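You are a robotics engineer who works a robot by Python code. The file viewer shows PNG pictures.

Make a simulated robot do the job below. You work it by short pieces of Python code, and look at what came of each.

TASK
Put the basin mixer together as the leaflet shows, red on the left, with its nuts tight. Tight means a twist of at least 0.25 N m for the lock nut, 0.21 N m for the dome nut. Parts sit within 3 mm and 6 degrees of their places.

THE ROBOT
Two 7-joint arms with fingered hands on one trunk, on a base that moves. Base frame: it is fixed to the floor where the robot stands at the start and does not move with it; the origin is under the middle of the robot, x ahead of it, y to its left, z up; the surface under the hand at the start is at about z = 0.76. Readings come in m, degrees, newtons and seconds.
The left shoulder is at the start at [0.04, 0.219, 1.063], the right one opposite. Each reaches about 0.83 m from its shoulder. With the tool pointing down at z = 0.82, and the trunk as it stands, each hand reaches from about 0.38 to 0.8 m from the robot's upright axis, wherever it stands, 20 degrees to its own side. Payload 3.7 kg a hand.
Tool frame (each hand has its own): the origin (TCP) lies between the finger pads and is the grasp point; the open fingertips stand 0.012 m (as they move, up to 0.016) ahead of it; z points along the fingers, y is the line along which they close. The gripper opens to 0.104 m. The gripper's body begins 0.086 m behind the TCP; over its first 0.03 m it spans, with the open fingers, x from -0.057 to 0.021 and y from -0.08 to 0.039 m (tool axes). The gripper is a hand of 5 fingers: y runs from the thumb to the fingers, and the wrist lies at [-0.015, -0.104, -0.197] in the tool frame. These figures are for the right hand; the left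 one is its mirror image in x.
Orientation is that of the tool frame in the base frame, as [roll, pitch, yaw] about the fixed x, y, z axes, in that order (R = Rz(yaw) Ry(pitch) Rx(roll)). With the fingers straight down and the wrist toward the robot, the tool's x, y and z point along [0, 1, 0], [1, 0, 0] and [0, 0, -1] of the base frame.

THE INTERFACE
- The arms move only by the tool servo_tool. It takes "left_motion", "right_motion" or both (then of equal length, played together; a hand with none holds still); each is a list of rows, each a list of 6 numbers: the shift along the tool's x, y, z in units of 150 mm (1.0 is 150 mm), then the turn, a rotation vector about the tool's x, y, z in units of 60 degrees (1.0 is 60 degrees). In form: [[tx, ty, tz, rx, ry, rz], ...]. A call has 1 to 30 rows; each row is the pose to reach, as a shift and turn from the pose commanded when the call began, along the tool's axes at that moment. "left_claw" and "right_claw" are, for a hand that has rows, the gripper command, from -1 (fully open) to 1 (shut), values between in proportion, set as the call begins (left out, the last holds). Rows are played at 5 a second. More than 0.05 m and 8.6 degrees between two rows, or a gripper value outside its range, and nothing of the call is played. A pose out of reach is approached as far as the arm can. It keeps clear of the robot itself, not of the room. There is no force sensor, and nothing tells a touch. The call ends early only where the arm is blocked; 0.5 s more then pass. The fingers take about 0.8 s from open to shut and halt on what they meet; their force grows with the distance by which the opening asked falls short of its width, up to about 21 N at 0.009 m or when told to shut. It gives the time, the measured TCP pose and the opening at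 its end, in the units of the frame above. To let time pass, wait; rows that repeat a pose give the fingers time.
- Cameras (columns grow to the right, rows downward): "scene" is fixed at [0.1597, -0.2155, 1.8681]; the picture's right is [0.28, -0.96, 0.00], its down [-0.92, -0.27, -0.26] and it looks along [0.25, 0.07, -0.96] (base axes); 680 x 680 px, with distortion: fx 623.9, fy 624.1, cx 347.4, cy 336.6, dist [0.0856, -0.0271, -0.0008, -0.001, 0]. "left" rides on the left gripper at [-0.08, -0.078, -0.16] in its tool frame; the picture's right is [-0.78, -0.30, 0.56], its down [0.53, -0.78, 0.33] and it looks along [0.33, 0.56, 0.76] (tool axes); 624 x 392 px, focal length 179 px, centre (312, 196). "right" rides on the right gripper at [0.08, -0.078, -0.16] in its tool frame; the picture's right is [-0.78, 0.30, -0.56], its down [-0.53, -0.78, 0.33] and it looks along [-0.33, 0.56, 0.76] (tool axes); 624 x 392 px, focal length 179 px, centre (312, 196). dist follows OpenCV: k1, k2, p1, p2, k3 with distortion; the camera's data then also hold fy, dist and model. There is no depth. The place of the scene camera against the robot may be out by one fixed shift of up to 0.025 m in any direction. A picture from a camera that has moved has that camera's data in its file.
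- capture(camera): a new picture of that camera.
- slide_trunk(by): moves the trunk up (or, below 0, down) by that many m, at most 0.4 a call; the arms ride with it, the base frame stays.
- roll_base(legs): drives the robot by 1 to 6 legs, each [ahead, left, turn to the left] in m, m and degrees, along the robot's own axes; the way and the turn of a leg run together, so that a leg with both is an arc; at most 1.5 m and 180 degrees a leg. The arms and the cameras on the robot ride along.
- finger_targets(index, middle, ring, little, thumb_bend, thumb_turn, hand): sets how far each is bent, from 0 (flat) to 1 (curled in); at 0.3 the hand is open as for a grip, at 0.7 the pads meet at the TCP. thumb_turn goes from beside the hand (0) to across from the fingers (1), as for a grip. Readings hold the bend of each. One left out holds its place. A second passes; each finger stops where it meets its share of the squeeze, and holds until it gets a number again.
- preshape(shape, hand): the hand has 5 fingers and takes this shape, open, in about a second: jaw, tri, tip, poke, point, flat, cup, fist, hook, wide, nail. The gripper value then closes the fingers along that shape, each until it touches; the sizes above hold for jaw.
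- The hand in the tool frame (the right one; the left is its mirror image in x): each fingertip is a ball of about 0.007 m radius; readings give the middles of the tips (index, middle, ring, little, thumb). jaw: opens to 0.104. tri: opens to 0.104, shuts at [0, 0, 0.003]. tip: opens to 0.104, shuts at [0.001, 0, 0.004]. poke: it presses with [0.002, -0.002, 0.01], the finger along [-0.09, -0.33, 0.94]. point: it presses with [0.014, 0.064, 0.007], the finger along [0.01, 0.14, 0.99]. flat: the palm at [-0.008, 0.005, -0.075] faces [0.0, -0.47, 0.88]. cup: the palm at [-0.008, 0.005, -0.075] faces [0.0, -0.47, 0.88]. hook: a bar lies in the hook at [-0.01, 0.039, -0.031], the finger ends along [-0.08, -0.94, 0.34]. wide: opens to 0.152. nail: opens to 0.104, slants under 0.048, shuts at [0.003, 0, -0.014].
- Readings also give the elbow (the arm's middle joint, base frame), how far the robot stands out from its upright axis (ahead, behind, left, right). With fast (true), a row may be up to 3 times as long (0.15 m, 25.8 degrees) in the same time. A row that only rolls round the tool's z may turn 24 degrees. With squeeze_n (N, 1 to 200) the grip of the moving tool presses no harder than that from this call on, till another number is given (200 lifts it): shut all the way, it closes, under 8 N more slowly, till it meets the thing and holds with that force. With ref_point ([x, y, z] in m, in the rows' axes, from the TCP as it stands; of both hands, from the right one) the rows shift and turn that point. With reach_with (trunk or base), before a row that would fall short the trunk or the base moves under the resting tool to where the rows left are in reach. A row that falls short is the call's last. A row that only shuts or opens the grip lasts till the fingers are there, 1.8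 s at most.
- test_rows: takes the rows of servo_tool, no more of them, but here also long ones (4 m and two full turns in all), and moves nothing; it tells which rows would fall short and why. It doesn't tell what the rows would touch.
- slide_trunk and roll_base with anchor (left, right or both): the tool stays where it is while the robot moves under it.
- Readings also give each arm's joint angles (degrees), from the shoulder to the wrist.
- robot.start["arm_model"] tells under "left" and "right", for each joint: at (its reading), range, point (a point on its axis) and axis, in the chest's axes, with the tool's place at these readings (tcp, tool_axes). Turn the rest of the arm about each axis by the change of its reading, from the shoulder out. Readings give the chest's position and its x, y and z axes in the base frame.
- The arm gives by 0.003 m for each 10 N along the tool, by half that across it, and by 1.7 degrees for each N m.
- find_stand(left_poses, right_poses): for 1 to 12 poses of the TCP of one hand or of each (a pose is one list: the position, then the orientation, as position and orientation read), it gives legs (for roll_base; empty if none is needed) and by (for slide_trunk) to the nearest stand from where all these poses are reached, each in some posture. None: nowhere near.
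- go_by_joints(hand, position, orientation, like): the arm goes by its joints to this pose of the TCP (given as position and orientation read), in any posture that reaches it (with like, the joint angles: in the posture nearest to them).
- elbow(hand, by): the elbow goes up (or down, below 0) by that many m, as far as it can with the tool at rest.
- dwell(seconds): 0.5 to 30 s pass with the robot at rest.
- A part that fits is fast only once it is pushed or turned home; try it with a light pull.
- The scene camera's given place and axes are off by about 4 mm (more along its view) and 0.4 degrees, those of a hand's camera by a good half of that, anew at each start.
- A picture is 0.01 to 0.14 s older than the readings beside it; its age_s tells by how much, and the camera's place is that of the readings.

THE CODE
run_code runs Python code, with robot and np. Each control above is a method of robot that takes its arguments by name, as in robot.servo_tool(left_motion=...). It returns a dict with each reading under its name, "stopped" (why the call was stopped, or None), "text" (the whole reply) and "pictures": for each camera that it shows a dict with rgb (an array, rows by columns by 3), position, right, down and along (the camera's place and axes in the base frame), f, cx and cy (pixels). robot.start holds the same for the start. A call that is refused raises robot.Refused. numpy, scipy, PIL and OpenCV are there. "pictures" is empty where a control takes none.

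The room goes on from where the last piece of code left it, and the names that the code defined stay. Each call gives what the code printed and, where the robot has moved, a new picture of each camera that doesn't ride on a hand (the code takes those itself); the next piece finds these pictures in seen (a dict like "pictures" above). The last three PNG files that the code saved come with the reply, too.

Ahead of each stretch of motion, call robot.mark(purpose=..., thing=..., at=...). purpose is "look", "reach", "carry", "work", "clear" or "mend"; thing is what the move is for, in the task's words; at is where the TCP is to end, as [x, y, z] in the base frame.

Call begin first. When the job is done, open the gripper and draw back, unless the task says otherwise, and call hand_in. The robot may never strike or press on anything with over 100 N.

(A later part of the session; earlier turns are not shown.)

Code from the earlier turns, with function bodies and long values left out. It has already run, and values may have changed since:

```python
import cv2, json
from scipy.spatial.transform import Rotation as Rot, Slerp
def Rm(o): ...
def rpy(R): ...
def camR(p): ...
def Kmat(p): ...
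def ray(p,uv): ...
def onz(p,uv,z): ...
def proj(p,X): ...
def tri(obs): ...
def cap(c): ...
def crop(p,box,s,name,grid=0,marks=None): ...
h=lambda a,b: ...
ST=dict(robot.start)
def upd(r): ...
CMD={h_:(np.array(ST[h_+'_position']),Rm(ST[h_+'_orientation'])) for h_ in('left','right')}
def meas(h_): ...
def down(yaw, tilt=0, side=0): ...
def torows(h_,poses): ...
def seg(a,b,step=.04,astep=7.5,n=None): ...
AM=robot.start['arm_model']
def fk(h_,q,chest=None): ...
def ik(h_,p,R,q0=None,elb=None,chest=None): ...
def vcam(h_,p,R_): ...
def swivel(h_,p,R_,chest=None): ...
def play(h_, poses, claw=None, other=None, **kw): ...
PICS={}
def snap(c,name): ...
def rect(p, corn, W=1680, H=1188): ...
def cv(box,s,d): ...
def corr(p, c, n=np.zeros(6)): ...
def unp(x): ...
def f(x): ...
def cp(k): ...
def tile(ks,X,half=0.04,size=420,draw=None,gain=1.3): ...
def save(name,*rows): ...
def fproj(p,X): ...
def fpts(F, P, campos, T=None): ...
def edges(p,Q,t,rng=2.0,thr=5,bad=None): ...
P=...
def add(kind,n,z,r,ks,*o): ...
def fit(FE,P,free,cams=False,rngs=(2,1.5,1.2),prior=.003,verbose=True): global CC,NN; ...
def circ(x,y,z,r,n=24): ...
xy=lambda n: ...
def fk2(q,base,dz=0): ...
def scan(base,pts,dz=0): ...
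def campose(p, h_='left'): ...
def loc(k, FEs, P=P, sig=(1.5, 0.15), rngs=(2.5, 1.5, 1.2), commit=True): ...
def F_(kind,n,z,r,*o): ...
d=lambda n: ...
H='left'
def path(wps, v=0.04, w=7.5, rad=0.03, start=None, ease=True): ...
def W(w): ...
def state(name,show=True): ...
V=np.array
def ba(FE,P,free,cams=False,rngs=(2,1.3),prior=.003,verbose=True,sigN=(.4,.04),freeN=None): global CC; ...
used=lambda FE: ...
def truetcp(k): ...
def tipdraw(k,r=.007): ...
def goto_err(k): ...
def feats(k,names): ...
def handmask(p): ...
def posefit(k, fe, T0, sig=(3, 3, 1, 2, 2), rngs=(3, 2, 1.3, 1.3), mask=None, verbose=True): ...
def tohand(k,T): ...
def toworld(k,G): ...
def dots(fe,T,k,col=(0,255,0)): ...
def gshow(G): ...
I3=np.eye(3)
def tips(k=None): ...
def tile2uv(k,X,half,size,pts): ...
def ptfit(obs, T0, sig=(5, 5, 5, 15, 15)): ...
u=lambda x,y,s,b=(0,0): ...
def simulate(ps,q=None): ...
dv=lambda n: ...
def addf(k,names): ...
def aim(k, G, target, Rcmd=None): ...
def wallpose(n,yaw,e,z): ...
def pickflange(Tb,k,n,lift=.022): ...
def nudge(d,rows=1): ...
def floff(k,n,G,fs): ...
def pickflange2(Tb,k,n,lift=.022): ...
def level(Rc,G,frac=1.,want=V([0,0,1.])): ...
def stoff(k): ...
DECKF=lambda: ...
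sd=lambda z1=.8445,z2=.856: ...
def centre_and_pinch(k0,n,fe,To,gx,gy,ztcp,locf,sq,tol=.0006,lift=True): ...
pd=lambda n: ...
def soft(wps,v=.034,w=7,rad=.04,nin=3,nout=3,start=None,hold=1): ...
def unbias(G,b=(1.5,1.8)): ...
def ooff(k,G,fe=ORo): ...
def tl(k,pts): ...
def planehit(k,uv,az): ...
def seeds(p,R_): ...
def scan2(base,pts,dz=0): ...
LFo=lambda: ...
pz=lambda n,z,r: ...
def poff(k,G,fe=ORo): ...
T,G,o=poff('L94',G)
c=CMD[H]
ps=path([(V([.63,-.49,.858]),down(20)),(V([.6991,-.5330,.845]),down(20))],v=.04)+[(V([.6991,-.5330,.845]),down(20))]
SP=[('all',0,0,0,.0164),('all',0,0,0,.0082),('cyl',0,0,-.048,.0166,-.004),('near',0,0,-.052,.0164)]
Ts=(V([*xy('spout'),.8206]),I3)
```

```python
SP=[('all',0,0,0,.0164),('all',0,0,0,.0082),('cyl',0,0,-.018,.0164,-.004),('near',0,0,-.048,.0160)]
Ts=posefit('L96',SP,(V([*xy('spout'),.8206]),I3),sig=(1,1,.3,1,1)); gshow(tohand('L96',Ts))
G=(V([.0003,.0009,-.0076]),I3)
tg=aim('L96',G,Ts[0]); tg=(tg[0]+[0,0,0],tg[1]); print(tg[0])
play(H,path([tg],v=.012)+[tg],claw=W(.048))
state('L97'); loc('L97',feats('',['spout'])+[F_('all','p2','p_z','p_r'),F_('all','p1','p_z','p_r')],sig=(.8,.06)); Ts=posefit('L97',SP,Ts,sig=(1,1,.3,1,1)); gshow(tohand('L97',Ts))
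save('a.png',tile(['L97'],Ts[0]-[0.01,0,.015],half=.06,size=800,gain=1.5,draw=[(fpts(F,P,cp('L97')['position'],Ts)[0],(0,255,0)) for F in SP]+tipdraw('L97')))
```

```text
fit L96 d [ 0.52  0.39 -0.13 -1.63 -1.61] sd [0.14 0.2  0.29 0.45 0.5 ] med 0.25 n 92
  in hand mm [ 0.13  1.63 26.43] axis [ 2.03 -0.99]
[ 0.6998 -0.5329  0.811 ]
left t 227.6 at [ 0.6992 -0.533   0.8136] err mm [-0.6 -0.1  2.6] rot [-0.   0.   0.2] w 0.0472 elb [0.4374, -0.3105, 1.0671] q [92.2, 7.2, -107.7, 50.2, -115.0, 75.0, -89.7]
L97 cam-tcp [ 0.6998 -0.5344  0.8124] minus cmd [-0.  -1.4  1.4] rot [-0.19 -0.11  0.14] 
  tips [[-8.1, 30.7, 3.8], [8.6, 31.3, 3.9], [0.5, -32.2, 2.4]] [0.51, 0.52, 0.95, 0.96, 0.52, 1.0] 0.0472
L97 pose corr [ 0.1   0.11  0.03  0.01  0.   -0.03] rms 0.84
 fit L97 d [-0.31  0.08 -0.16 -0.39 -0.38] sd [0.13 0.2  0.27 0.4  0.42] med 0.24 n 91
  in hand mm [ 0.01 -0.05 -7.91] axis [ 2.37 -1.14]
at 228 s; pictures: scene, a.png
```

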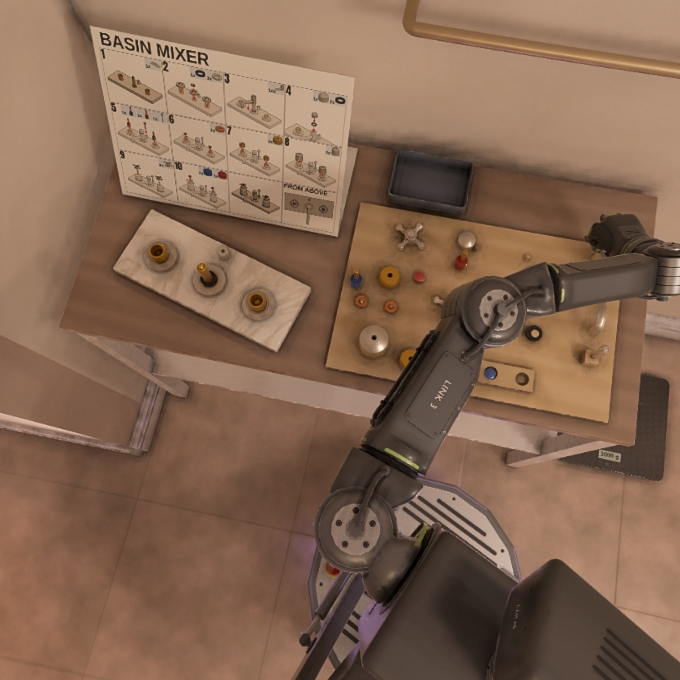

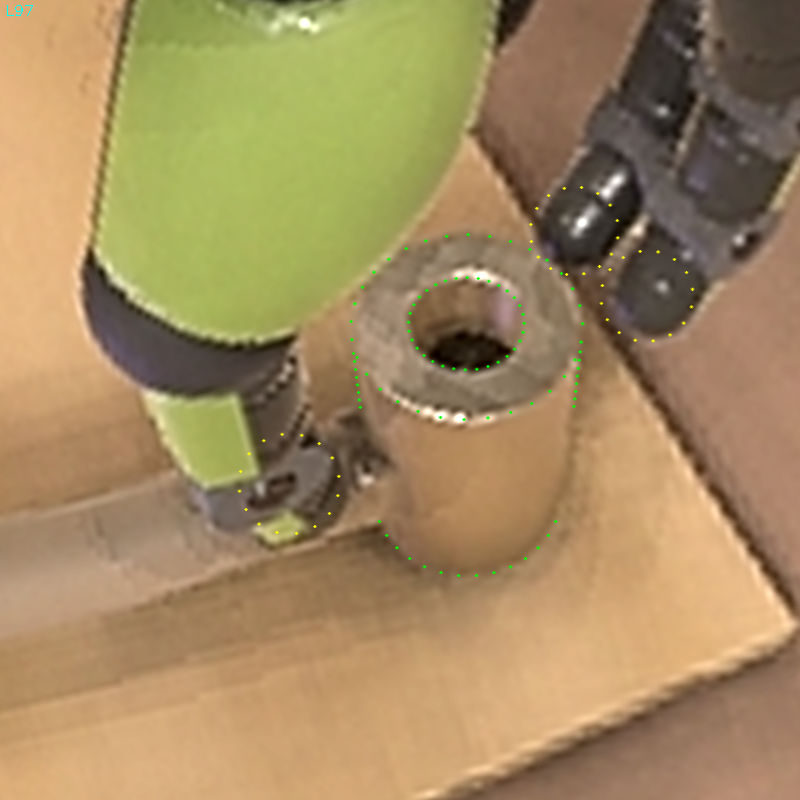

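```python
play(H,[CMD[H]],claw=1,squeeze_n=200)
state('L98'); loc('L98',[F_('all','p2','p_z','p_r'),F_('all','p1','p_z','p_r')],sig=(.8,.06)); T=posefit('L98',SP,Ts,sig=(1,1,.3,1.5,1.5)); G=tohand('L98',T); gshow(G)
robot.mark(purpose='carry',thing='spout',at=[0.4653,0.1427,0.838])
c=CMD[H]; play(H,[(c[0]+[0,0,z],c[1]) for z in (.003,.008,.015,.024,.032,.037)])
state('L99'); T=posefit('L99',SP,toworld('L99',G),sig=(1,1,1,3,3)); G9=tohand('L99',T); gshow(G9)
save('a.png',np.hstack([tile([k],toworld(k,G)[0]-[0.04,0,.015],half=.11,size=700,gain=1.5,draw=[(fpts(F,P,cp(k)['position'],toworld(k,G))[0],(0,255,0)) for F in SP]) for k in ['L98','L99']]))
```

```text
left t 228.9 at [ 0.6989 -0.5333  0.8134] err mm [-0.9 -0.4  2.4] rot [0.1 0.  0.1] w 0.0248 elb [0.4384, -0.3092, 1.0683] q [92.1, 7.1, -107.7, 50.1, -114.9, 75.0, -89.8]
L98 cam-tcp [ 0.6996 -0.5346  0.812 ] minus cmd [-0.3 -1.7  1.1] rot [-0.17 -0.06  0.13] 
  tips [[-8.7, 18.3, 4.2], [9.3, 19.1, 2.9], [0.2, -20.4, 3.2]] [0.61, 0.61, 0.96, 0.98, 0.6, 1.0] 0.0248
L98 pose corr [ 0.6   0.3   0.11  0.01 -0.   -0.01] rms 0.44
 fit L98 d [ 0.04  0.31  0.08 -0.12 -0.48] sd [0.13 0.2  0.27 0.42 0.45] med 0.24 n 92
  in hand mm [ 0.44 -0.15 -8.22] axis [ 2.68 -1.58]
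left t 230.4 at [ 0.6991 -0.532   0.8488] err mm [-0.7  0.9  0.8] rot [-0.   0.   0.2] w 0.0221 elb [0.4395, -0.3069, 1.0878] q [95.5, 7.7, -106.5, 51.2, -113.3, 77.7, -91.4]
L99 cam-tcp [ 0.6995 -0.5335  0.848 ] minus cmd [-0.3 -0.5  0.1] rot [-0.03 -0.1   0.16] 
  tips [[-9.3, 17.3, 3.6], [10.5, 18.0, 3.7], [0.2, -20.4, 3.2]] [0.62, 0.62, 1.0, 1.0, 0.61, 1.0] 0.0221
 fit L99 d [-0.01  0.29  0.05  0.39 -0.24] sd [0.2  0.4  0.59 0.61 0.57] med 0.42 n 86
  in hand mm [ 0.71 -0.06 -8.27] axis [ 2.4  -1.94]
at 230 s; pictures: scene, a.png
```

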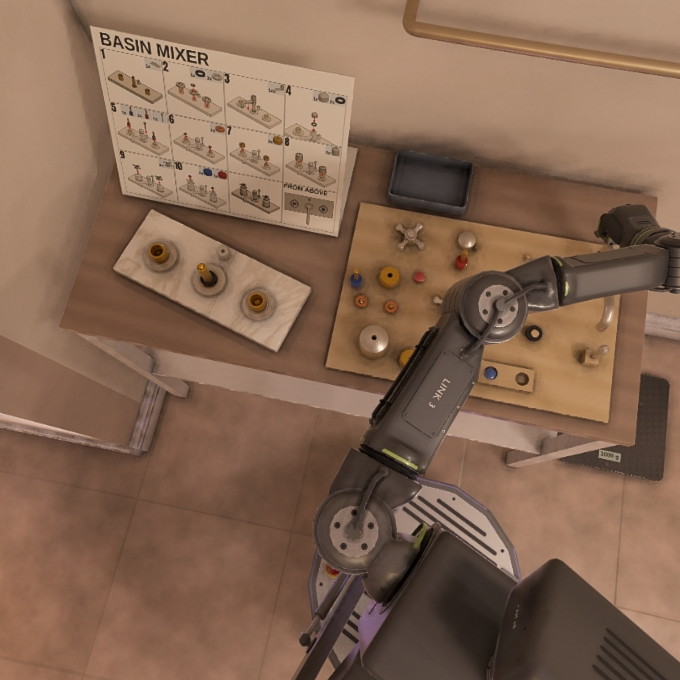

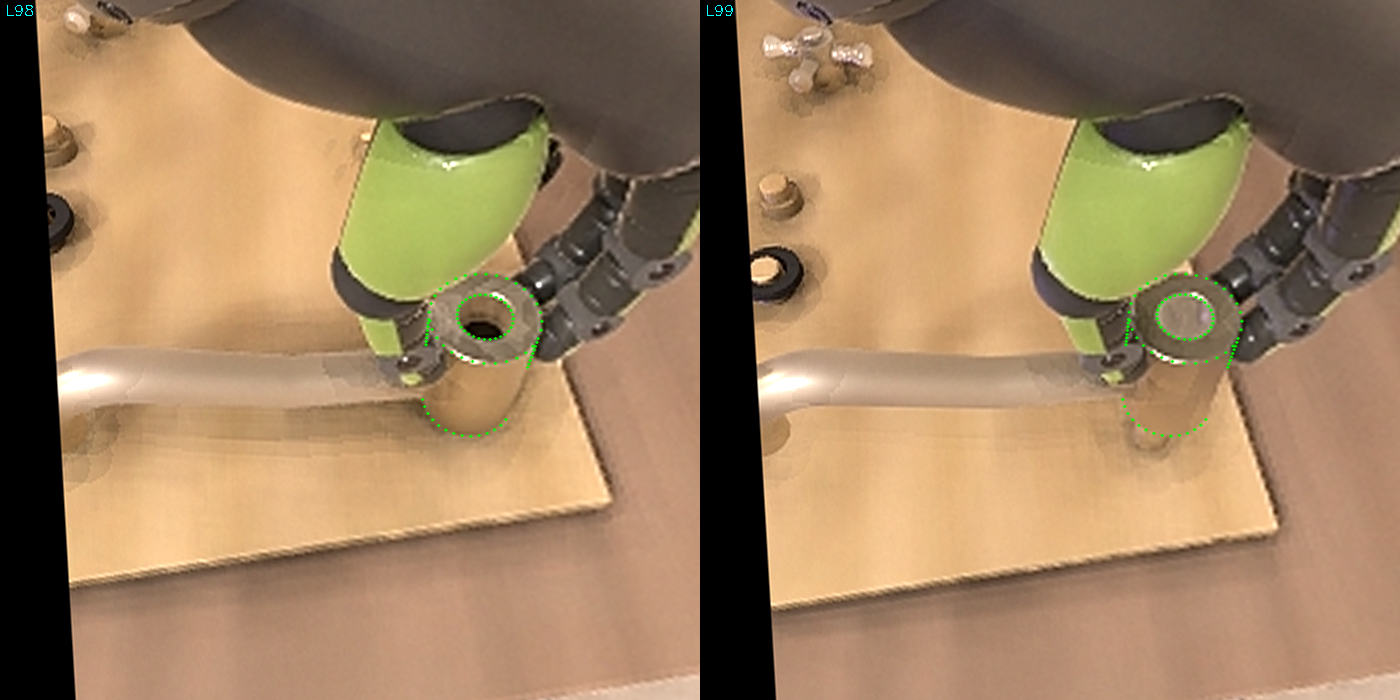

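```python
c=CMD[H]
ps=soft([(c[0]+[0,0,.075],c[1]),(V([.64,-.46,.94]),down(14))],v=.036,w=5,rad=.04,nin=1,nout=2,hold=0)
simulate(ps); play(H,ps)
state('L100'); print({k:ST[k] for k in ST if 'base' in k or 'chest' in k})
r=upd(robot.roll_base(legs=[[-0.077,0.132,5.5]])); print(r['stopped'],{k:ST[k] for k in ST if 'base' in k or 'chest' in k})
p=snap('left','L101'); CMD[H]=campose(p); p['cmd']=dict(CMD); print(CMD[H],meas(H))
T=posefit('L101',SP,toworld('L101',G9),sig=(1,1,1,3,3)); gshow(tohand('L101',T))
save('a.png',PICS['L100']['rgb'],PICS['L101']['rgb'])
```

```text
sim: rows 6 margin 28.8 elbow ymax -0.194 end q [ 108.   28. -104.   85. -111.   86.  -90.] [ 0.4364 -0.1945  1.1484]
left t 232.1 at [ 0.6403 -0.46    0.9426] err mm [0.3 0.  2.6] rot [ 0.1 -0.4  0. ] w 0.0222 elb [0.436, -0.1928, 1.1484] q [108.8, 28.1, -103.7, 85.3, -110.6, 86.5, -89.2]
L100 cam-tcp [ 0.6407 -0.4602  0.9411] minus cmd [ 0.7 -0.2  1.1] rot [ 0.02 -0.41  0.15] 
  tips [[-9.3, 17.3, 3.6], [10.5, 18.0, 3.7], [0.2, -20.4, 3.2]] [0.63, 0.62, 1.0, 1.0, 0.61, 1.0] 0.0222
{'chest position': [0.0218, -0.4187, 1.0613], 'chest axes': [[0.9422, -0.3351, -0.0016], [0.3351, 0.9422, 0.0007], [0.0013, -0.0012, 1.0]]}
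None {'chest position': [-0.0151, -0.2694, 1.06], 'chest axes': [[0.9697, -0.2442, -0.0015], [0.2442, 0.9697, 0.0005], [0.0013, -0.0008, 1.0]]}
(array([ 0.6061, -0.2516,  0.9422]), array([[-0.334 ,  0.9426, -0.0001],
       [ 0.9426,  0.334 , -0.0013],
       [-0.0012, -0.0006, -1.    ]])) (array([ 0.6038, -0.251 ,  0.9433]), array([[-0.3338,  0.9426,  0.0006],
       [ 0.9426,  0.3338, -0.0016],
       [-0.0017, -0.    , -1.    ]]))
 fit L101 d [ 0.22  0.84 -1.35 -5.14 -3.22] sd [0.23 0.38 0.58 0.42 0.57] med 0.32 n 86
  in hand mm [ 1.43  0.42 -6.92] axis [ 8.28 -3.25]
at 234 s; pictures: scene, a.png
```

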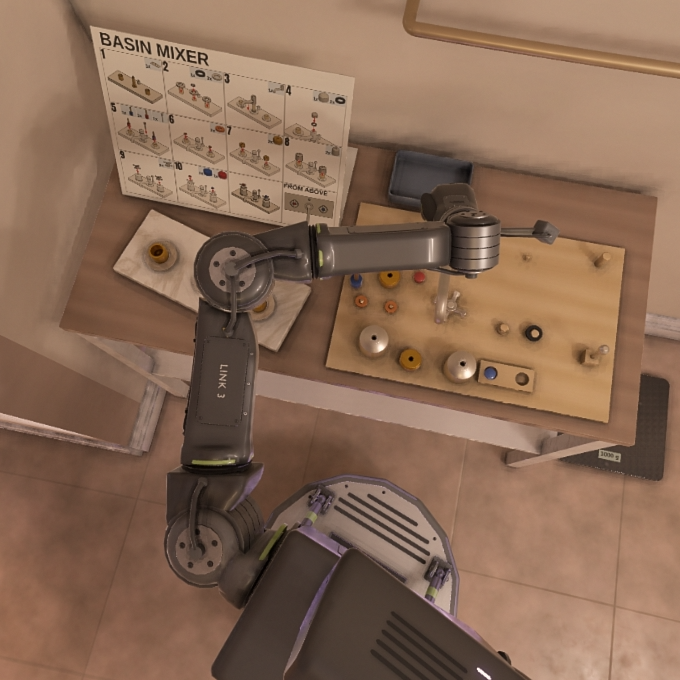

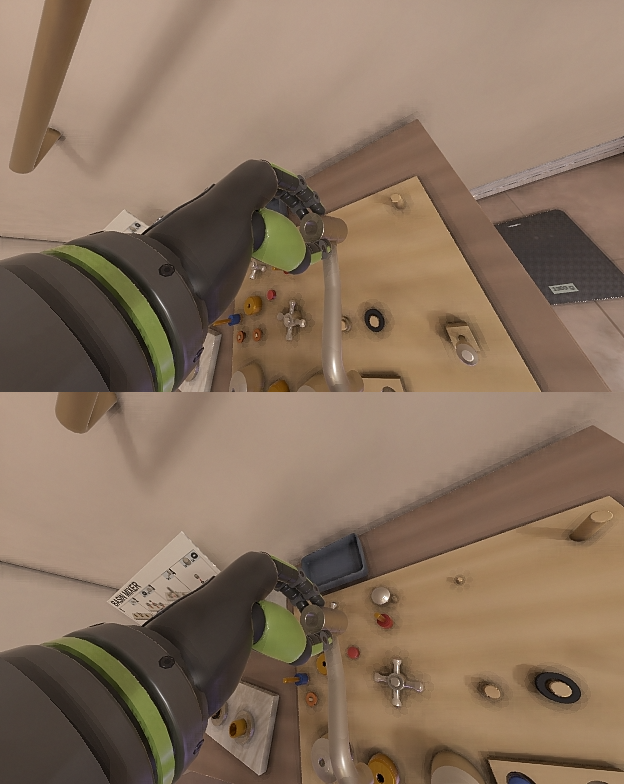

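```python
def handview(ks,Xh,half=.05,size=480,gain=1.5,draw=None):
    # view in the hand's frame (same virtual camera for all pictures)
    out=[]
    for k in ks:
        p=cp(k); pp,R_=truetcp(k); X=pp+R_@V(Xh); d=X-p['position']; a=d/np.linalg.norm(d); rt=np.cross(a,-R_[:,2]); rt/=np.linalg.norm(rt); dn=np.cross(a,rt)
        g=(np.arange(size)-(size-1)/2)/(size/2)*half; Q=X+g[None,:,None]*rt+g[:,None,None]*dn
        uv=proj(p,Q.reshape(-1,3)).reshape(size,size,2).astype(np.float32)
        im=np.clip(cv2.remap(p['rgb'],uv[...,0],uv[...,1],cv2.INTER_CUBIC).astype(float)*gain,0,255).astype(np.uint8)
        for Qd,col in (draw(k) if draw else []):
            Qd=np.atleast_2d(Qd)-p['position']; sc=np.linalg.norm(d)/(Qd@a)
            for x,y in np.c_[(Qd@rt)*sc,(Qd@dn)*sc]/half*size/2+(size-1)/2:
                if abs(x)<5000 and abs(y)<5000: cv2.circle(im,(int(round(x*16)),int(round(y*16))),14,col,-1,cv2.LINE_AA,4)
        cv2.putText(im,k,(5,15),0,.5,(0,255,255)); out.append(im)
    return np.hstack(out)
fd=lambda fe,G:(lambda k:[(fpts(F,P,cp(k)['position'],toworld(k,G))[0],(0,255,0)) for F in fe])
save('a.png',handview(['L98','L99','L100','L101'],[0,0,.012],.045,400,draw=fd(SP,G9)),handview(['L98','L99','L100','L101'],[0,-.06,.012],.12,400))
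```

```text
at 234 s; pictures: a.png
```

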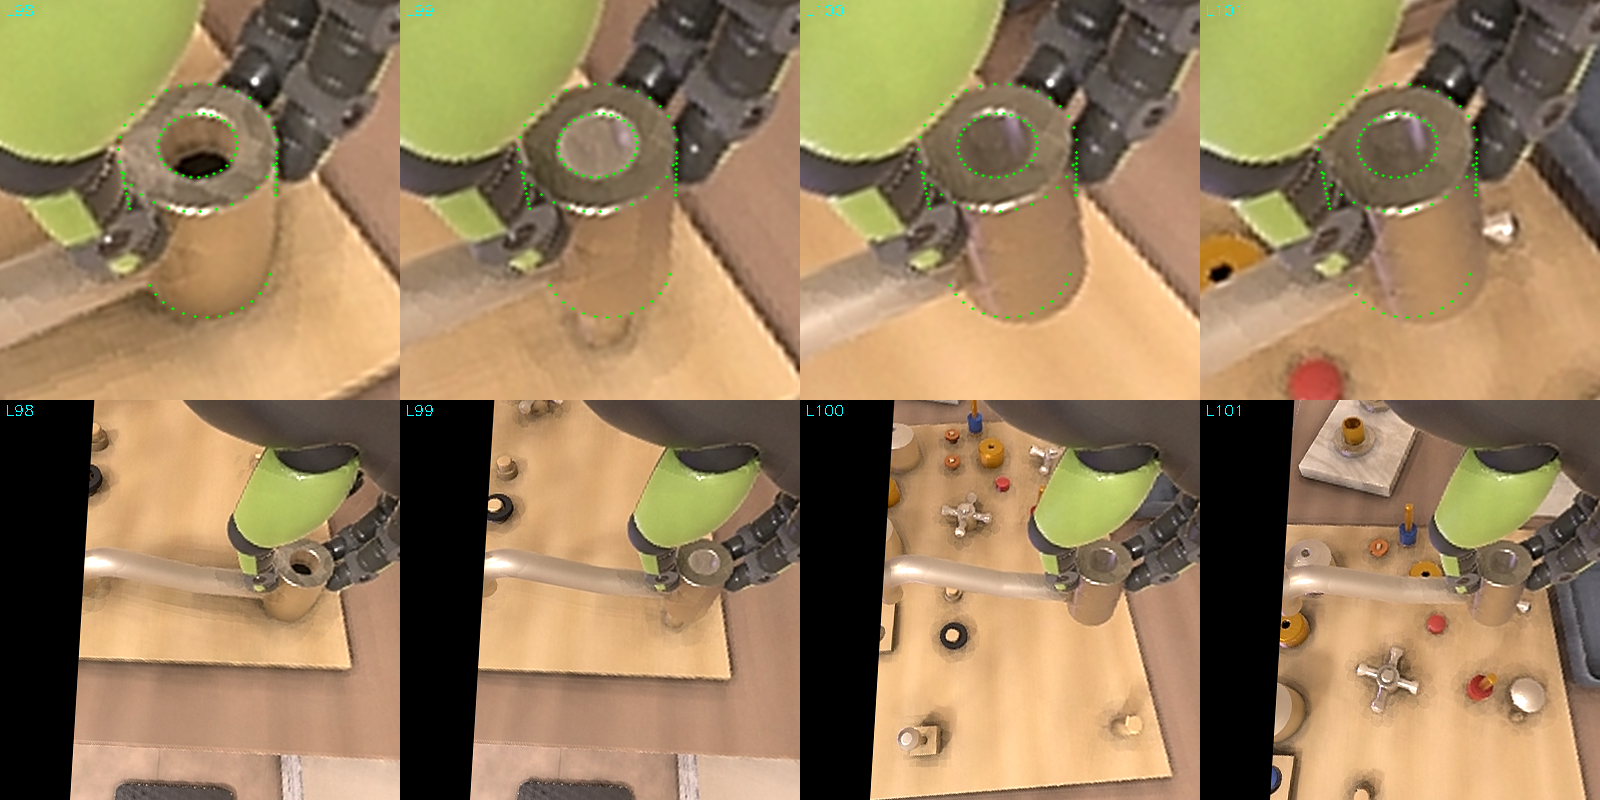

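```python
from scipy.interpolate import CubicSpline
print([k for k in PICS if PICS[k]['cam']=='scene'][-5:])
def tube_pts(M):
    # centre line in the spout's frame: x along the tube, z up, origin at hub top
    u=V([.016,.045,.075,.105,.122]); cs=CubicSpline(u,V(M['tz'])); uu=np.linspace(.024,.120,25)
    C=np.c_[uu,0*uu,cs(uu)]; t=np.c_[0*uu+1,0*uu,cs(uu,1)]; return C,t/np.linalg.norm(t,axis=1)[:,None]
def spout_pts(M,T,cam,bottom=True):
    Q=[];Tt=[]
    for F in [('all',0,0,0,M['r']),('all',0,0,0,M['ri']),('cyl',0,0,-M['h']+.003,M['rc'],-.025),('cyl',0,0,-.022,M['rc'],-.003),('near',0,0,-M['h'],M['rc'])]:
        q,t=fpts(F,P,cam,T); Q.append(q); Tt.append(t)
    C,t=tube_pts(M); C=C@T[1].T+T[0]; t=t@T[1].T; v=C-cam; n=np.cross(t,v); n/=np.linalg.norm(n,axis=1)[:,None]
    for s in(1,-1): Q.append(C+s*n*M['tr']); Tt.append(t)
    return np.vstack(Q),np.vstack(Tt)
M=dict(r=.0164,ri=.0082,rc=.0164,h=.050,tr=.009,tz=[-.0316,-.028,-.018,-.008,-.008])
Ts0=(V([.6998,-.5345,.8206]),Rm([0,0,184.3]))
ks=['L93','L95','L96','L97']
save('a.png',np.vstack([np.hstack([tile([k],[.635,-.538,.80],half=.095,size=750,gain=1.4,draw=[(spout_pts(M,Ts0,cp(k)['position'])[0],(0,255,0))]) for k in kk]) for kk in (ks[:2],ks[2:])]))
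```

```text
['S36', 'S51', 'S53', 'S66', 'S70']
at 234 s; pictures: a.png
```

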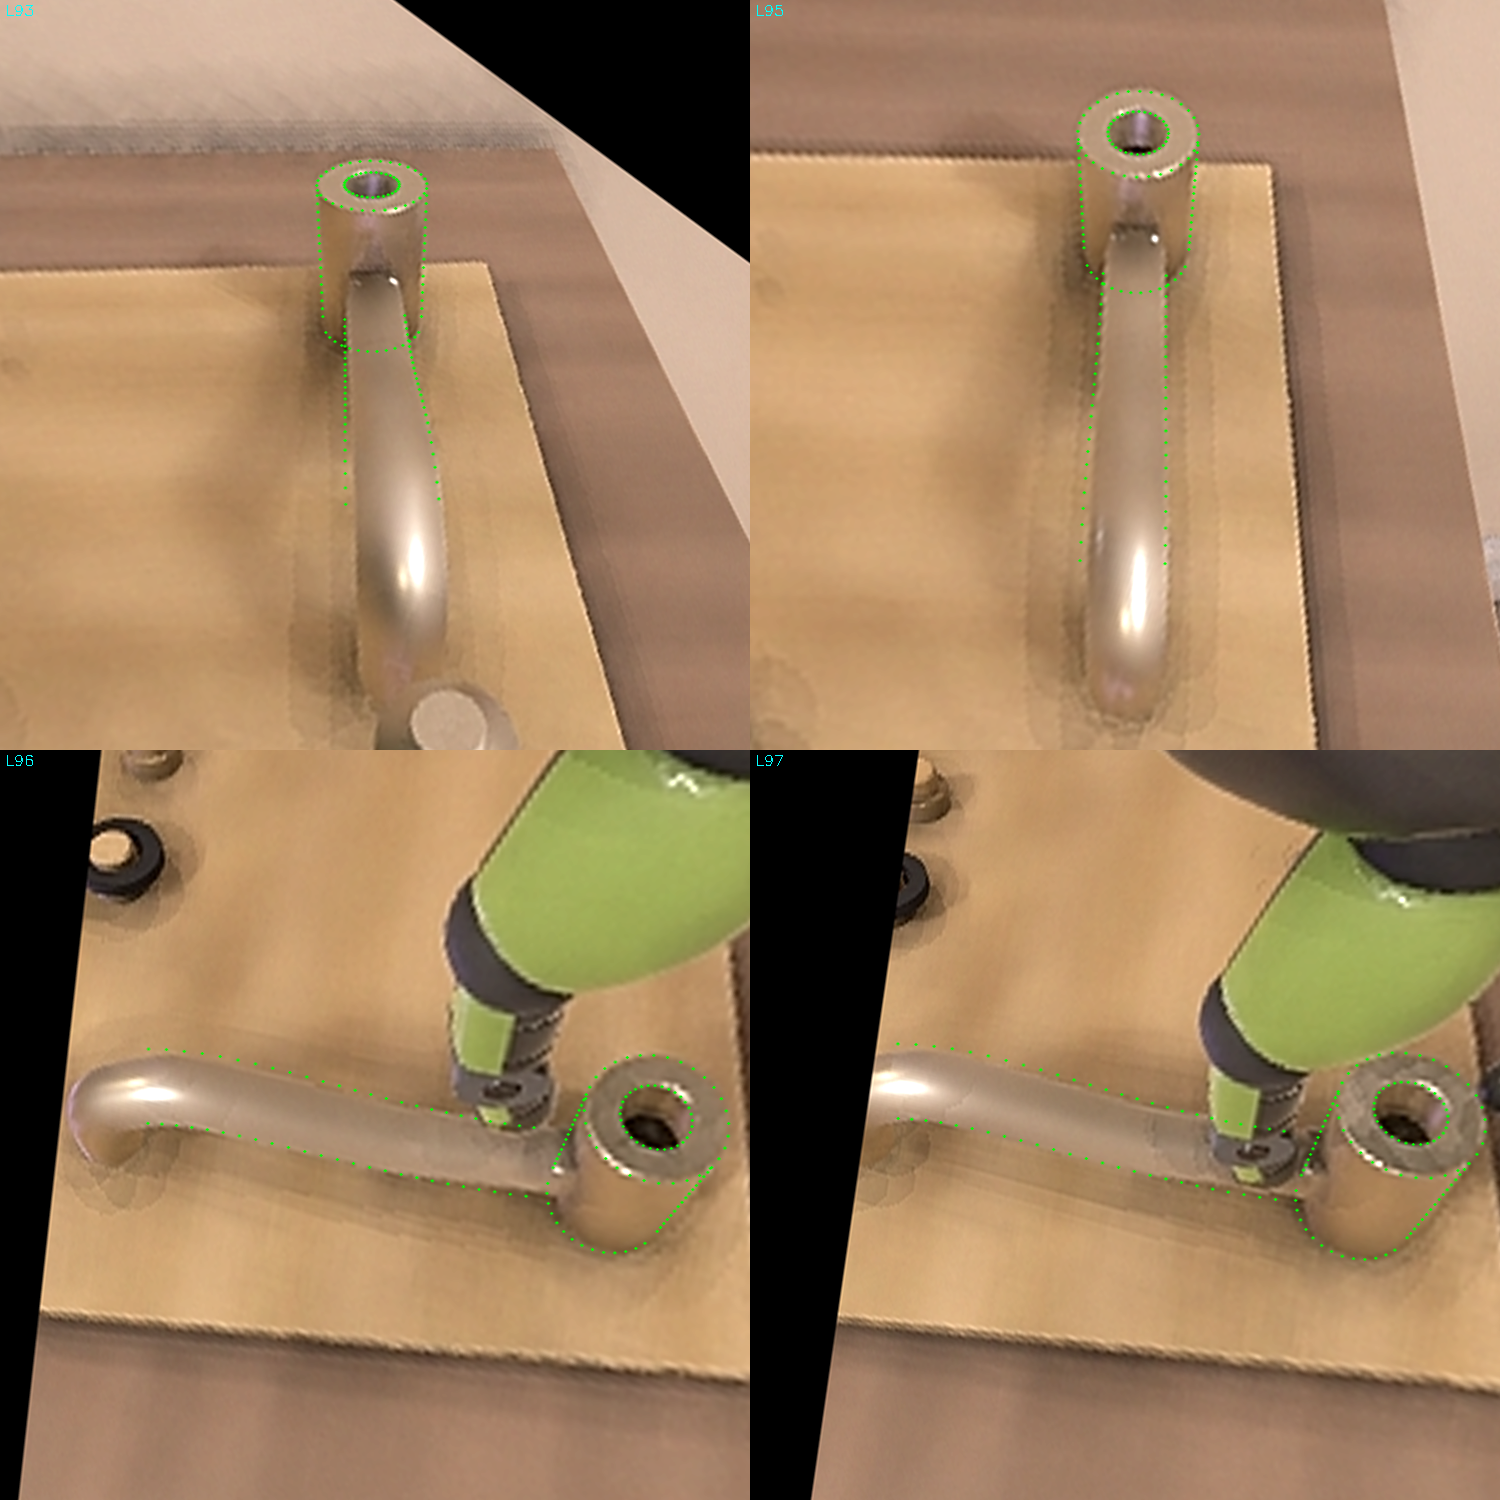

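```python
def genfit(ks,ptsf,x0,sig,rngs=(3,2,1.3,1.3),verbose=True,wf=None,usemask=True):
    # ptsf(x,k)->(Q,t) world points and tangents; x has priors sig about x0
    x=np.array(x0,float); sig=np.array(sig,float); ps={k:cp(k) for k in ks}; hm={k:handmask(ps[k]) for k in ks}
    for rng in rngs:
        E={}
        for k in ks:
            Q,t=ptsf(x,k); e,n,w=edges(ps[k],Q,t,rng); ij=np.clip(np.round(e).astype(int),0,[hm[k].shape[1]-1,hm[k].shape[0]-1])
            if usemask and PICS[k]['cam']=='left': w=w*~hm[k][ij[:,1],ij[:,0]]
            if wf is not None: w=w*wf(k)
            E[k]=(e,n,w)
        res=lambda x:np.concatenate([((fproj(ps[k],ptsf(x,k)[0])-E[k][0])*E[k][1]).sum(1) for k in ks]); w=np.concatenate([E[k][2] for k in ks])
        for it in range(4):
            r=res(x); J=np.stack([(res(x+np.eye(len(x))[i]*1e-3)-r)/1e-3 for i in range(len(x))],1)
            ww=(w/.45)**2/(1+(r/(.4*rng))**2); A=J.T@(J*ww[:,None])+np.diag(1/sig**2)
            x=x-np.linalg.solve(A,J.T@(r*ww)+(x-x0)/sig**2)
    if verbose: print(' x',x.round(2),'\n sd',np.sqrt(np.diag(np.linalg.inv(A))).round(2),'med',np.median(np.abs(r[w>0])).round(2),'n',int((w>0).sum()))
    return x
def T6(T0,x): return (T0[0]+np.array(x[:3])/1000,Rot.from_rotvec(np.radians(x[3:6])).as_matrix()@T0[1])
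def Mx(x): return dict(r=x[0]/1000,ri=x[1]/1000,rc=x[2]/1000,h=x[3]/1000,tr=x[4]/1000,tz=list(np.array(x[5:10])/1000))
ks=['L92','L93','L95','L96','L97','L98']
x0=np.r_[np.zeros(6),16.4,8.2,16.2,50,8.8,-31.6,-28,-18,-8,-8]
x=genfit(ks,lambda x,k:spout_pts(Mx(x[6:]),T6(Ts0,x),cp(k)['position']),x0,[1,1,1,1.5,1.5,2,.5,.5,.5,3,1,2,3,4,4,4],rngs=(4,3,2,1.3,1.3))
M=Mx(x[6:]); Ts1=T6(Ts0,x); print(Ts1, np.degrees(np.arctan2(Ts1[1][1,0],Ts1[1][0,0])))
def spfit(k,G,sig=(1.5,1.5,1.5,6,6,6),rngs=(5,3,2,1.3,1.3),extra=()):
    T0=toworld(k,G); x=genfit([k,*extra],lambda x,kk:spout_pts(M,T6(T0,x),cp(kk)['position']),np.zeros(6),sig,rngs); T=T6(T0,x); Gn=tohand(k,T); gshow(Gn)
    print('  world axis',np.degrees(T[1][:2,2]).round(2),'tube az',(np.degrees(np.arctan2(T[1][1,0],T[1][0,0]))%360).round(1)); return Gn
GS={}; G=tohand('L98',Ts1); gshow(G)
for k in ['L98','L99']: G=GS[k]=spfit(k,G)
G=(G[0],Rot.from_rotvec(np.radians([-5,-3,0])).as_matrix()@G[1]); gshow(G)
for k in ['L100','L101']: G=GS[k]=spfit(k,G)
sd_=lambda k:[(spout_pts(M,toworld(k,GS[k]),cp(k)['position'])[0],(0,255,0))]
save('a.png',handview(['L98','L99','L100','L101'],[0,0,.012],.045,400,draw=sd_),handview(['L100','L101'],[0,-.06,.012],.11,800,draw=sd_))
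```

```text
x [  0.05   0.05  -0.09   0.57  -3.03   0.58  16.1    7.99  16.    51.86   8.53 -29.57 -23.25 -15.3   -1.53  -2.61] 
 sd [0.07 0.05 0.07 0.13 0.19 0.05 0.06 0.05 0.06 0.39 0.04 0.93 0.26 0.4  0.47 0.61] med 0.16 n 893
(array([ 0.6999, -0.5344,  0.8205]), array([[-0.995 ,  0.0852, -0.0528],
       [-0.0848, -0.9963, -0.0102],
       [-0.0535, -0.0056,  0.9986]])) -175.1305790547267
  in hand mm [-0.05 -0.37 -8.34] axis [ 0.32 -3.04]
 x [-0.04  0.04  0.46 -0.44 -0.08 -0.03] 
 sd [0.2  0.36 0.56 0.31 0.33 0.21] med 0.18 n 145
  in hand mm [-0.  -0.4 -8.8] axis [ 0.76 -2.97]
  world axis [-3.11 -0.14] tube az 184.9
 x [ 0.92  1.49 -1.39 -1.18  0.96  1.34] 
 sd [0.21 0.37 0.54 0.39 0.33 0.22] med 0.37 n 152
  in hand mm [ 1.08  0.97 -7.41] axis [ 1.48 -1.69]
  world axis [-2.2   0.84] tube az 186.3
  in hand mm [ 1.08  0.97 -7.41] axis [ 4.47 -6.67]
 x [-0.44  1.19 -0.82 -2.75  1.78 -0.52] 
 sd [0.26 0.37 0.57 0.32 0.29 0.21] med 0.29 n 151
  in hand mm [ 2.35  0.84 -6.6 ] axis [ 6.73 -4.24]
  world axis [-6.16  5.47] tube az 180.2
 x [ 0.65  0.09 -1.47 -0.04 -0.26  0.87] 
 sd [0.24 0.4  0.62 0.38 0.4  0.31] med 0.26 n 124
  in hand mm [ 2.22  1.48 -5.12] axis [ 6.79 -4.56]
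  world axis [-6.56  4.95] tube az 186.5
at 234 s; pictures: a.png
```

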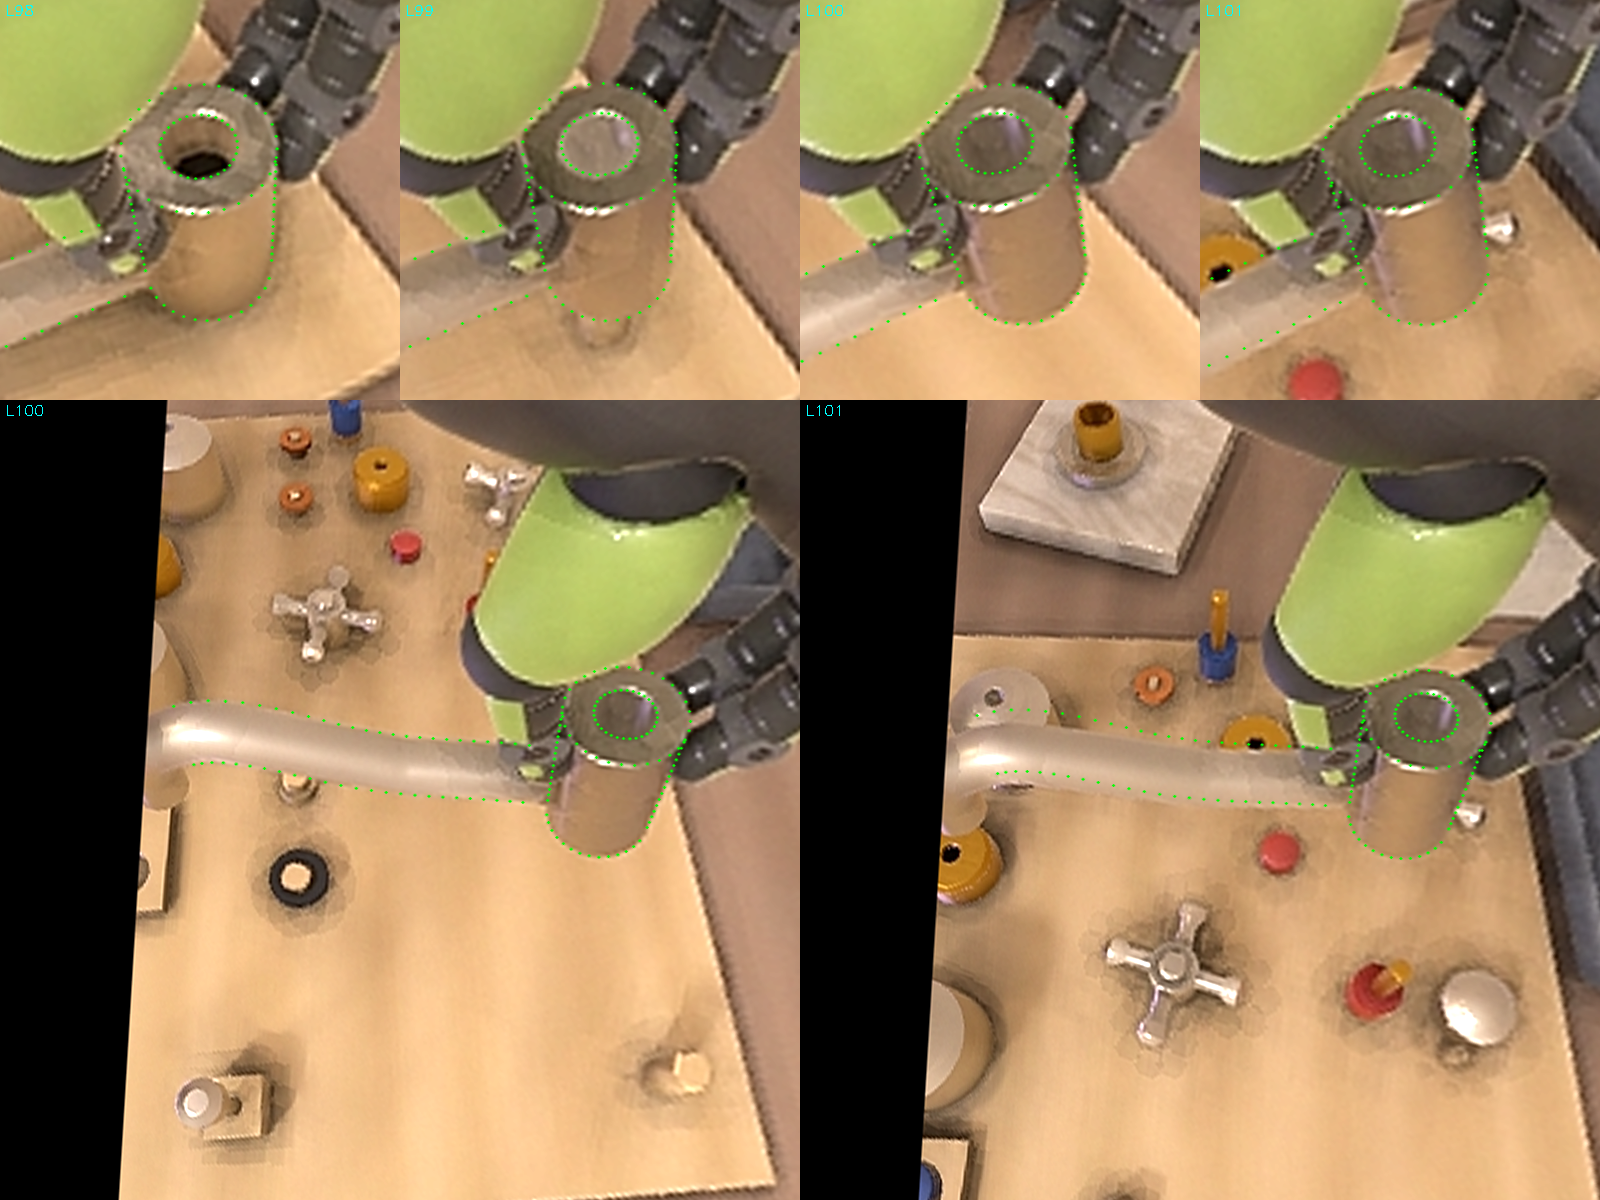

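```python
G=GS['L100']; G=(G[0],Rot.from_rotvec(np.radians([-1,-1,-2.5])).as_matrix()@G[1])
GS['L101']=spfit('L101',G,rngs=(3,2,1.3,1.3))
state('L102'); snap('scene','S102'); GS['L102']=spfit('L102',GS['L101'],rngs=(3,2,1.3,1.3))
T=toworld('L102',GS['L102'])
save('a.png',np.hstack([handview(['L102'],[0,-.06,.012],.11,800,draw=sd_),tile(['S102'],T[0]+T[1]@[.08,0,-.02],half=.11,size=800,draw=[(spout_pts(M,T,cp('S102')['position'])[0],(0,255,0))])]))
print(ST['time_s'])
```

```text
x [ 0.61 -0.05 -1.23  0.43  1.31  0.69] 
 sd [0.23 0.38 0.57 0.35 0.38 0.24] med 0.28 n 149
  in hand mm [ 2.1   1.4  -5.36] axis [ 6.61 -4.54]
  world axis [-6.48  4.79] tube az 188.8
L102 cam-tcp [ 0.6061 -0.2516  0.9422] minus cmd [0. 0. 0.] rot [0. 0. 0.] 
  tips [[-7.8, 18.0, 4.1], [10.5, 18.0, 3.7], [-0.6, -20.3, 2.8]] [0.62, 0.62, 1.0, 1.0, 0.61, 1.0] 0.022
 x [ 0.13  0.2  -0.35 -0.07  0.05  0.01] 
 sd [0.22 0.38 0.57 0.35 0.37 0.24] med 0.25 n 149
  in hand mm [ 2.24  1.58 -5.01] axis [ 6.66 -4.47]
  world axis [-6.43  4.86] tube az 188.8
234.1
at 234 s; pictures: a.png
```

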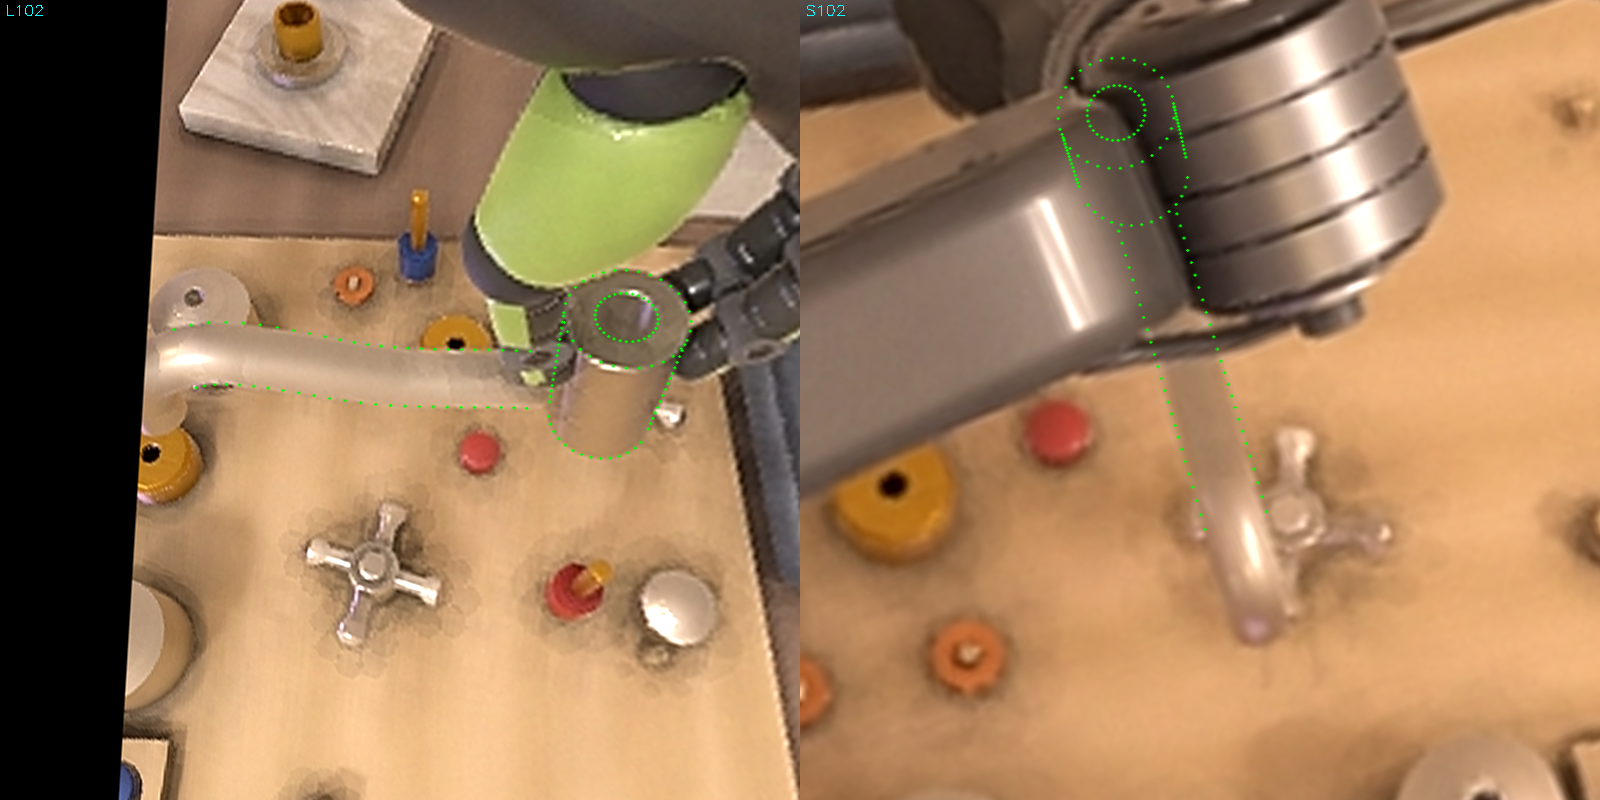

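```python
G=GS['L102']
for az in (169.1,175,180,190):
    Rc=Rm([0,0,az])@G[1].T; top=V([*xy('stud'),.859+.052+.010]); tg=(top-Rc@G[0],Rc)
    c=CMD[H]; mid=Slerp([0,1],Rot.from_matrix([c[1],Rc]))(.45).as_matrix()
    ps=soft([(V([.53,-.10,.945]),mid),(tg[0]+[0,-.02,.012],Rc),tg],v=.036,w=4,rad=.06)
    print(az,'yaw',np.degrees(np.arctan2(Rc[1,1],Rc[0,1])).round(1)); q=simulate(ps); simulate(path([(tg[0]-[0,0,.08],Rc)],start=tg),q)
print(AM[H]['range'])
Rc=Rm([0,0,169.1])@G[1].T; tg=(top-Rc@G[0],Rc)
print(robot.test_rows(left_motion=torows(H,[(V([.53,-.10,.945]),mid),tg,(tg[0]-[0,0,.04],Rc),(tg[0]-[0,0,.08],Rc)]))['text'])
```

```text
169.1 yaw 0.3
sim: rows 16 margin 17.0 elbow ymax 0.249 end q [ 120.  101. -103.  115. -109.   81. -155.] [0.1194 0.2487 1.0347]
sim: rows 4 margin 17.6 elbow ymax 0.25 end q [ 115.  104. -114.  116. -116.   67. -151.] [0.1059 0.2498 1.0294]
175 yaw 6.2
sim: rows 16 margin 24.2 elbow ymax 0.248 end q [ 120.  100. -104.  116. -111.   83. -148.] [0.1242 0.2482 1.0372]
sim: rows 4 margin 25.0 elbow ymax 0.249 end q [ 114.  102. -114.  117. -119.   69. -143.] [0.1114 0.2494 1.0319]
180 yaw 11.2
sim: rows 16 margin 24.3 elbow ymax 0.248 end q [ 120.   99. -105.  116. -113.   85. -142.] [0.1291 0.2476 1.0398]
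sim: rows 4 margin 26.7 elbow ymax 0.249 end q [ 114.  101. -114.  117. -121.   72. -136.] [0.1169 0.249  1.0344]
190 yaw 21.2
sim: rows 16 margin 22.4 elbow ymax 0.246 end q [ 121.   97. -106.  117. -116.   90. -130.] [0.1404 0.2458 1.046 ]
sim: rows 4 margin 26.2 elbow ymax 0.247 end q [ 114.   99. -115.  118. -124.   77. -124.] [0.13   0.2474 1.0403]
[[-66.0, 170.0], [-23.0, 147.0], [-147.0, 147.0], [2.0, 144.0], [-164.0, 164.0], [-115.0, 115.0], [-172.0, 172.0]]
every row is in reach
left fingertips at the last pose, as now bent (base frame): [[0.479, 0.135, 0.83], [0.479, 0.153, 0.832], [0.462, 0.159, 0.904], [0.462, 0.171, 0.911], [0.441, 0.141, 0.834]]
at 234 s; pictures: scene
```

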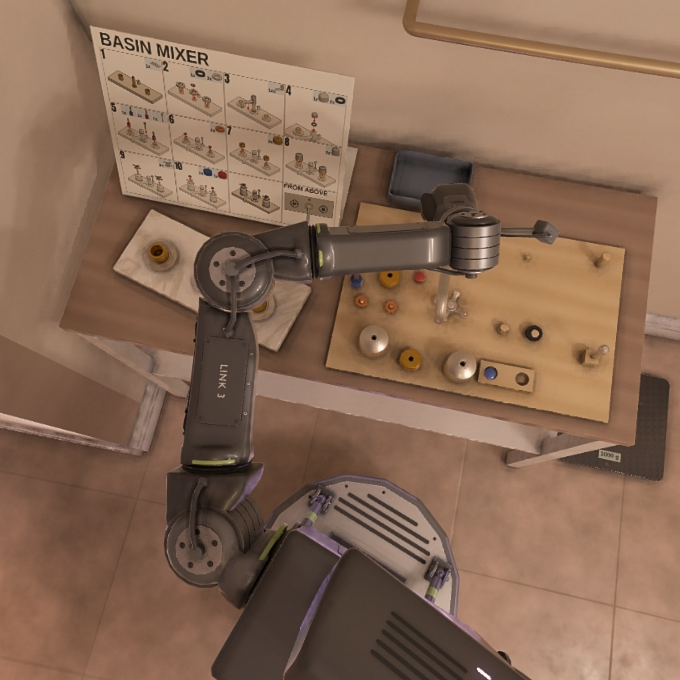

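```python
Rc=Rm([0,0,169.1])@G[1].T; top=V([*xy('stud'),.859+.052+.010]); tg=(top-Rc@G[0]-V([-.0008,0,-.001]),Rc)
c=CMD[H]; mid=Slerp([0,1],Rot.from_matrix([c[1],Rc]))(.45).as_matrix()
ps=soft([(V([.53,-.10,.945]),mid),(tg[0]+[0,-.02,.012],Rc),tg],v=.034,w=4,rad=.06,nout=4)
play(H,ps)
state('L103'); snap('scene','S103')
loc('L103',DECKF()+[F_('cyl','stud',.80,'s_r',.825)],sig=(1.5,.1),rngs=(4,2.5,1.5,1.2)); print(goto_err('L103')[0])
GS['L103']=G=spfit('L103',G,rngs=(4,3,2,1.3,1.3))
T=toworld('L103',G); print('bottom off',(T[0]-T[1][:,2]*M['h']-[*xy('stud'),.859])*1000)
dk=lambda k:[(fpts(F,P,cp(k)['position'])[0],(255,0,0)) for F in DECKF()+[F_('cyl','stud',.80,'s_r',.847)]]
save('a.png',handview(['L103'],[0,-.03,.05],.13,900,draw=lambda k:sd_(k)+dk(k)),PICS['L103']['rgb'])
```

```text
left t 238.4 at [0.4605 0.142  0.9171] err mm [-3.6  0.9  0.2] rot [ 0.1 -0.1 -0. ] w 0.0215 elb [0.1176, 0.2462, 1.0335] q [119.3, 101.6, -102.2, 115.1, -108.4, 80.9, -155.3]
L103 cam-tcp [0.4616 0.1416 0.9165] minus cmd [-2.5  0.5 -0.4] rot [ 0.1  -0.1  -0.02] 
  tips [[-9.1, 17.3, 4.1], [7.7, 19.5, 3.7], [1.7, -21.0, 2.8]] [0.62, 0.61, 1.0, 1.0, 0.62, 1.0] 0.0215
L103 pose corr [ 0.15  0.02  0.25  0.01  0.01 -0.02] rms 0.66
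[-0.0023  0.0006 -0.0002]
 x [-0.76  0.84  0.49 -3.2  -0.5  -5.14] 
 sd [0.26 0.33 0.5  0.31 0.27 0.22] med 0.27 n 149
  in hand mm [ 3.13  0.79 -5.33] axis [ 9.85 -4.81]
  world axis [-0.46  3.12] tube az 163.9
bottom off [-1.8982 -1.4401 11.5323]
at 238 s; pictures: scene, a.png
```

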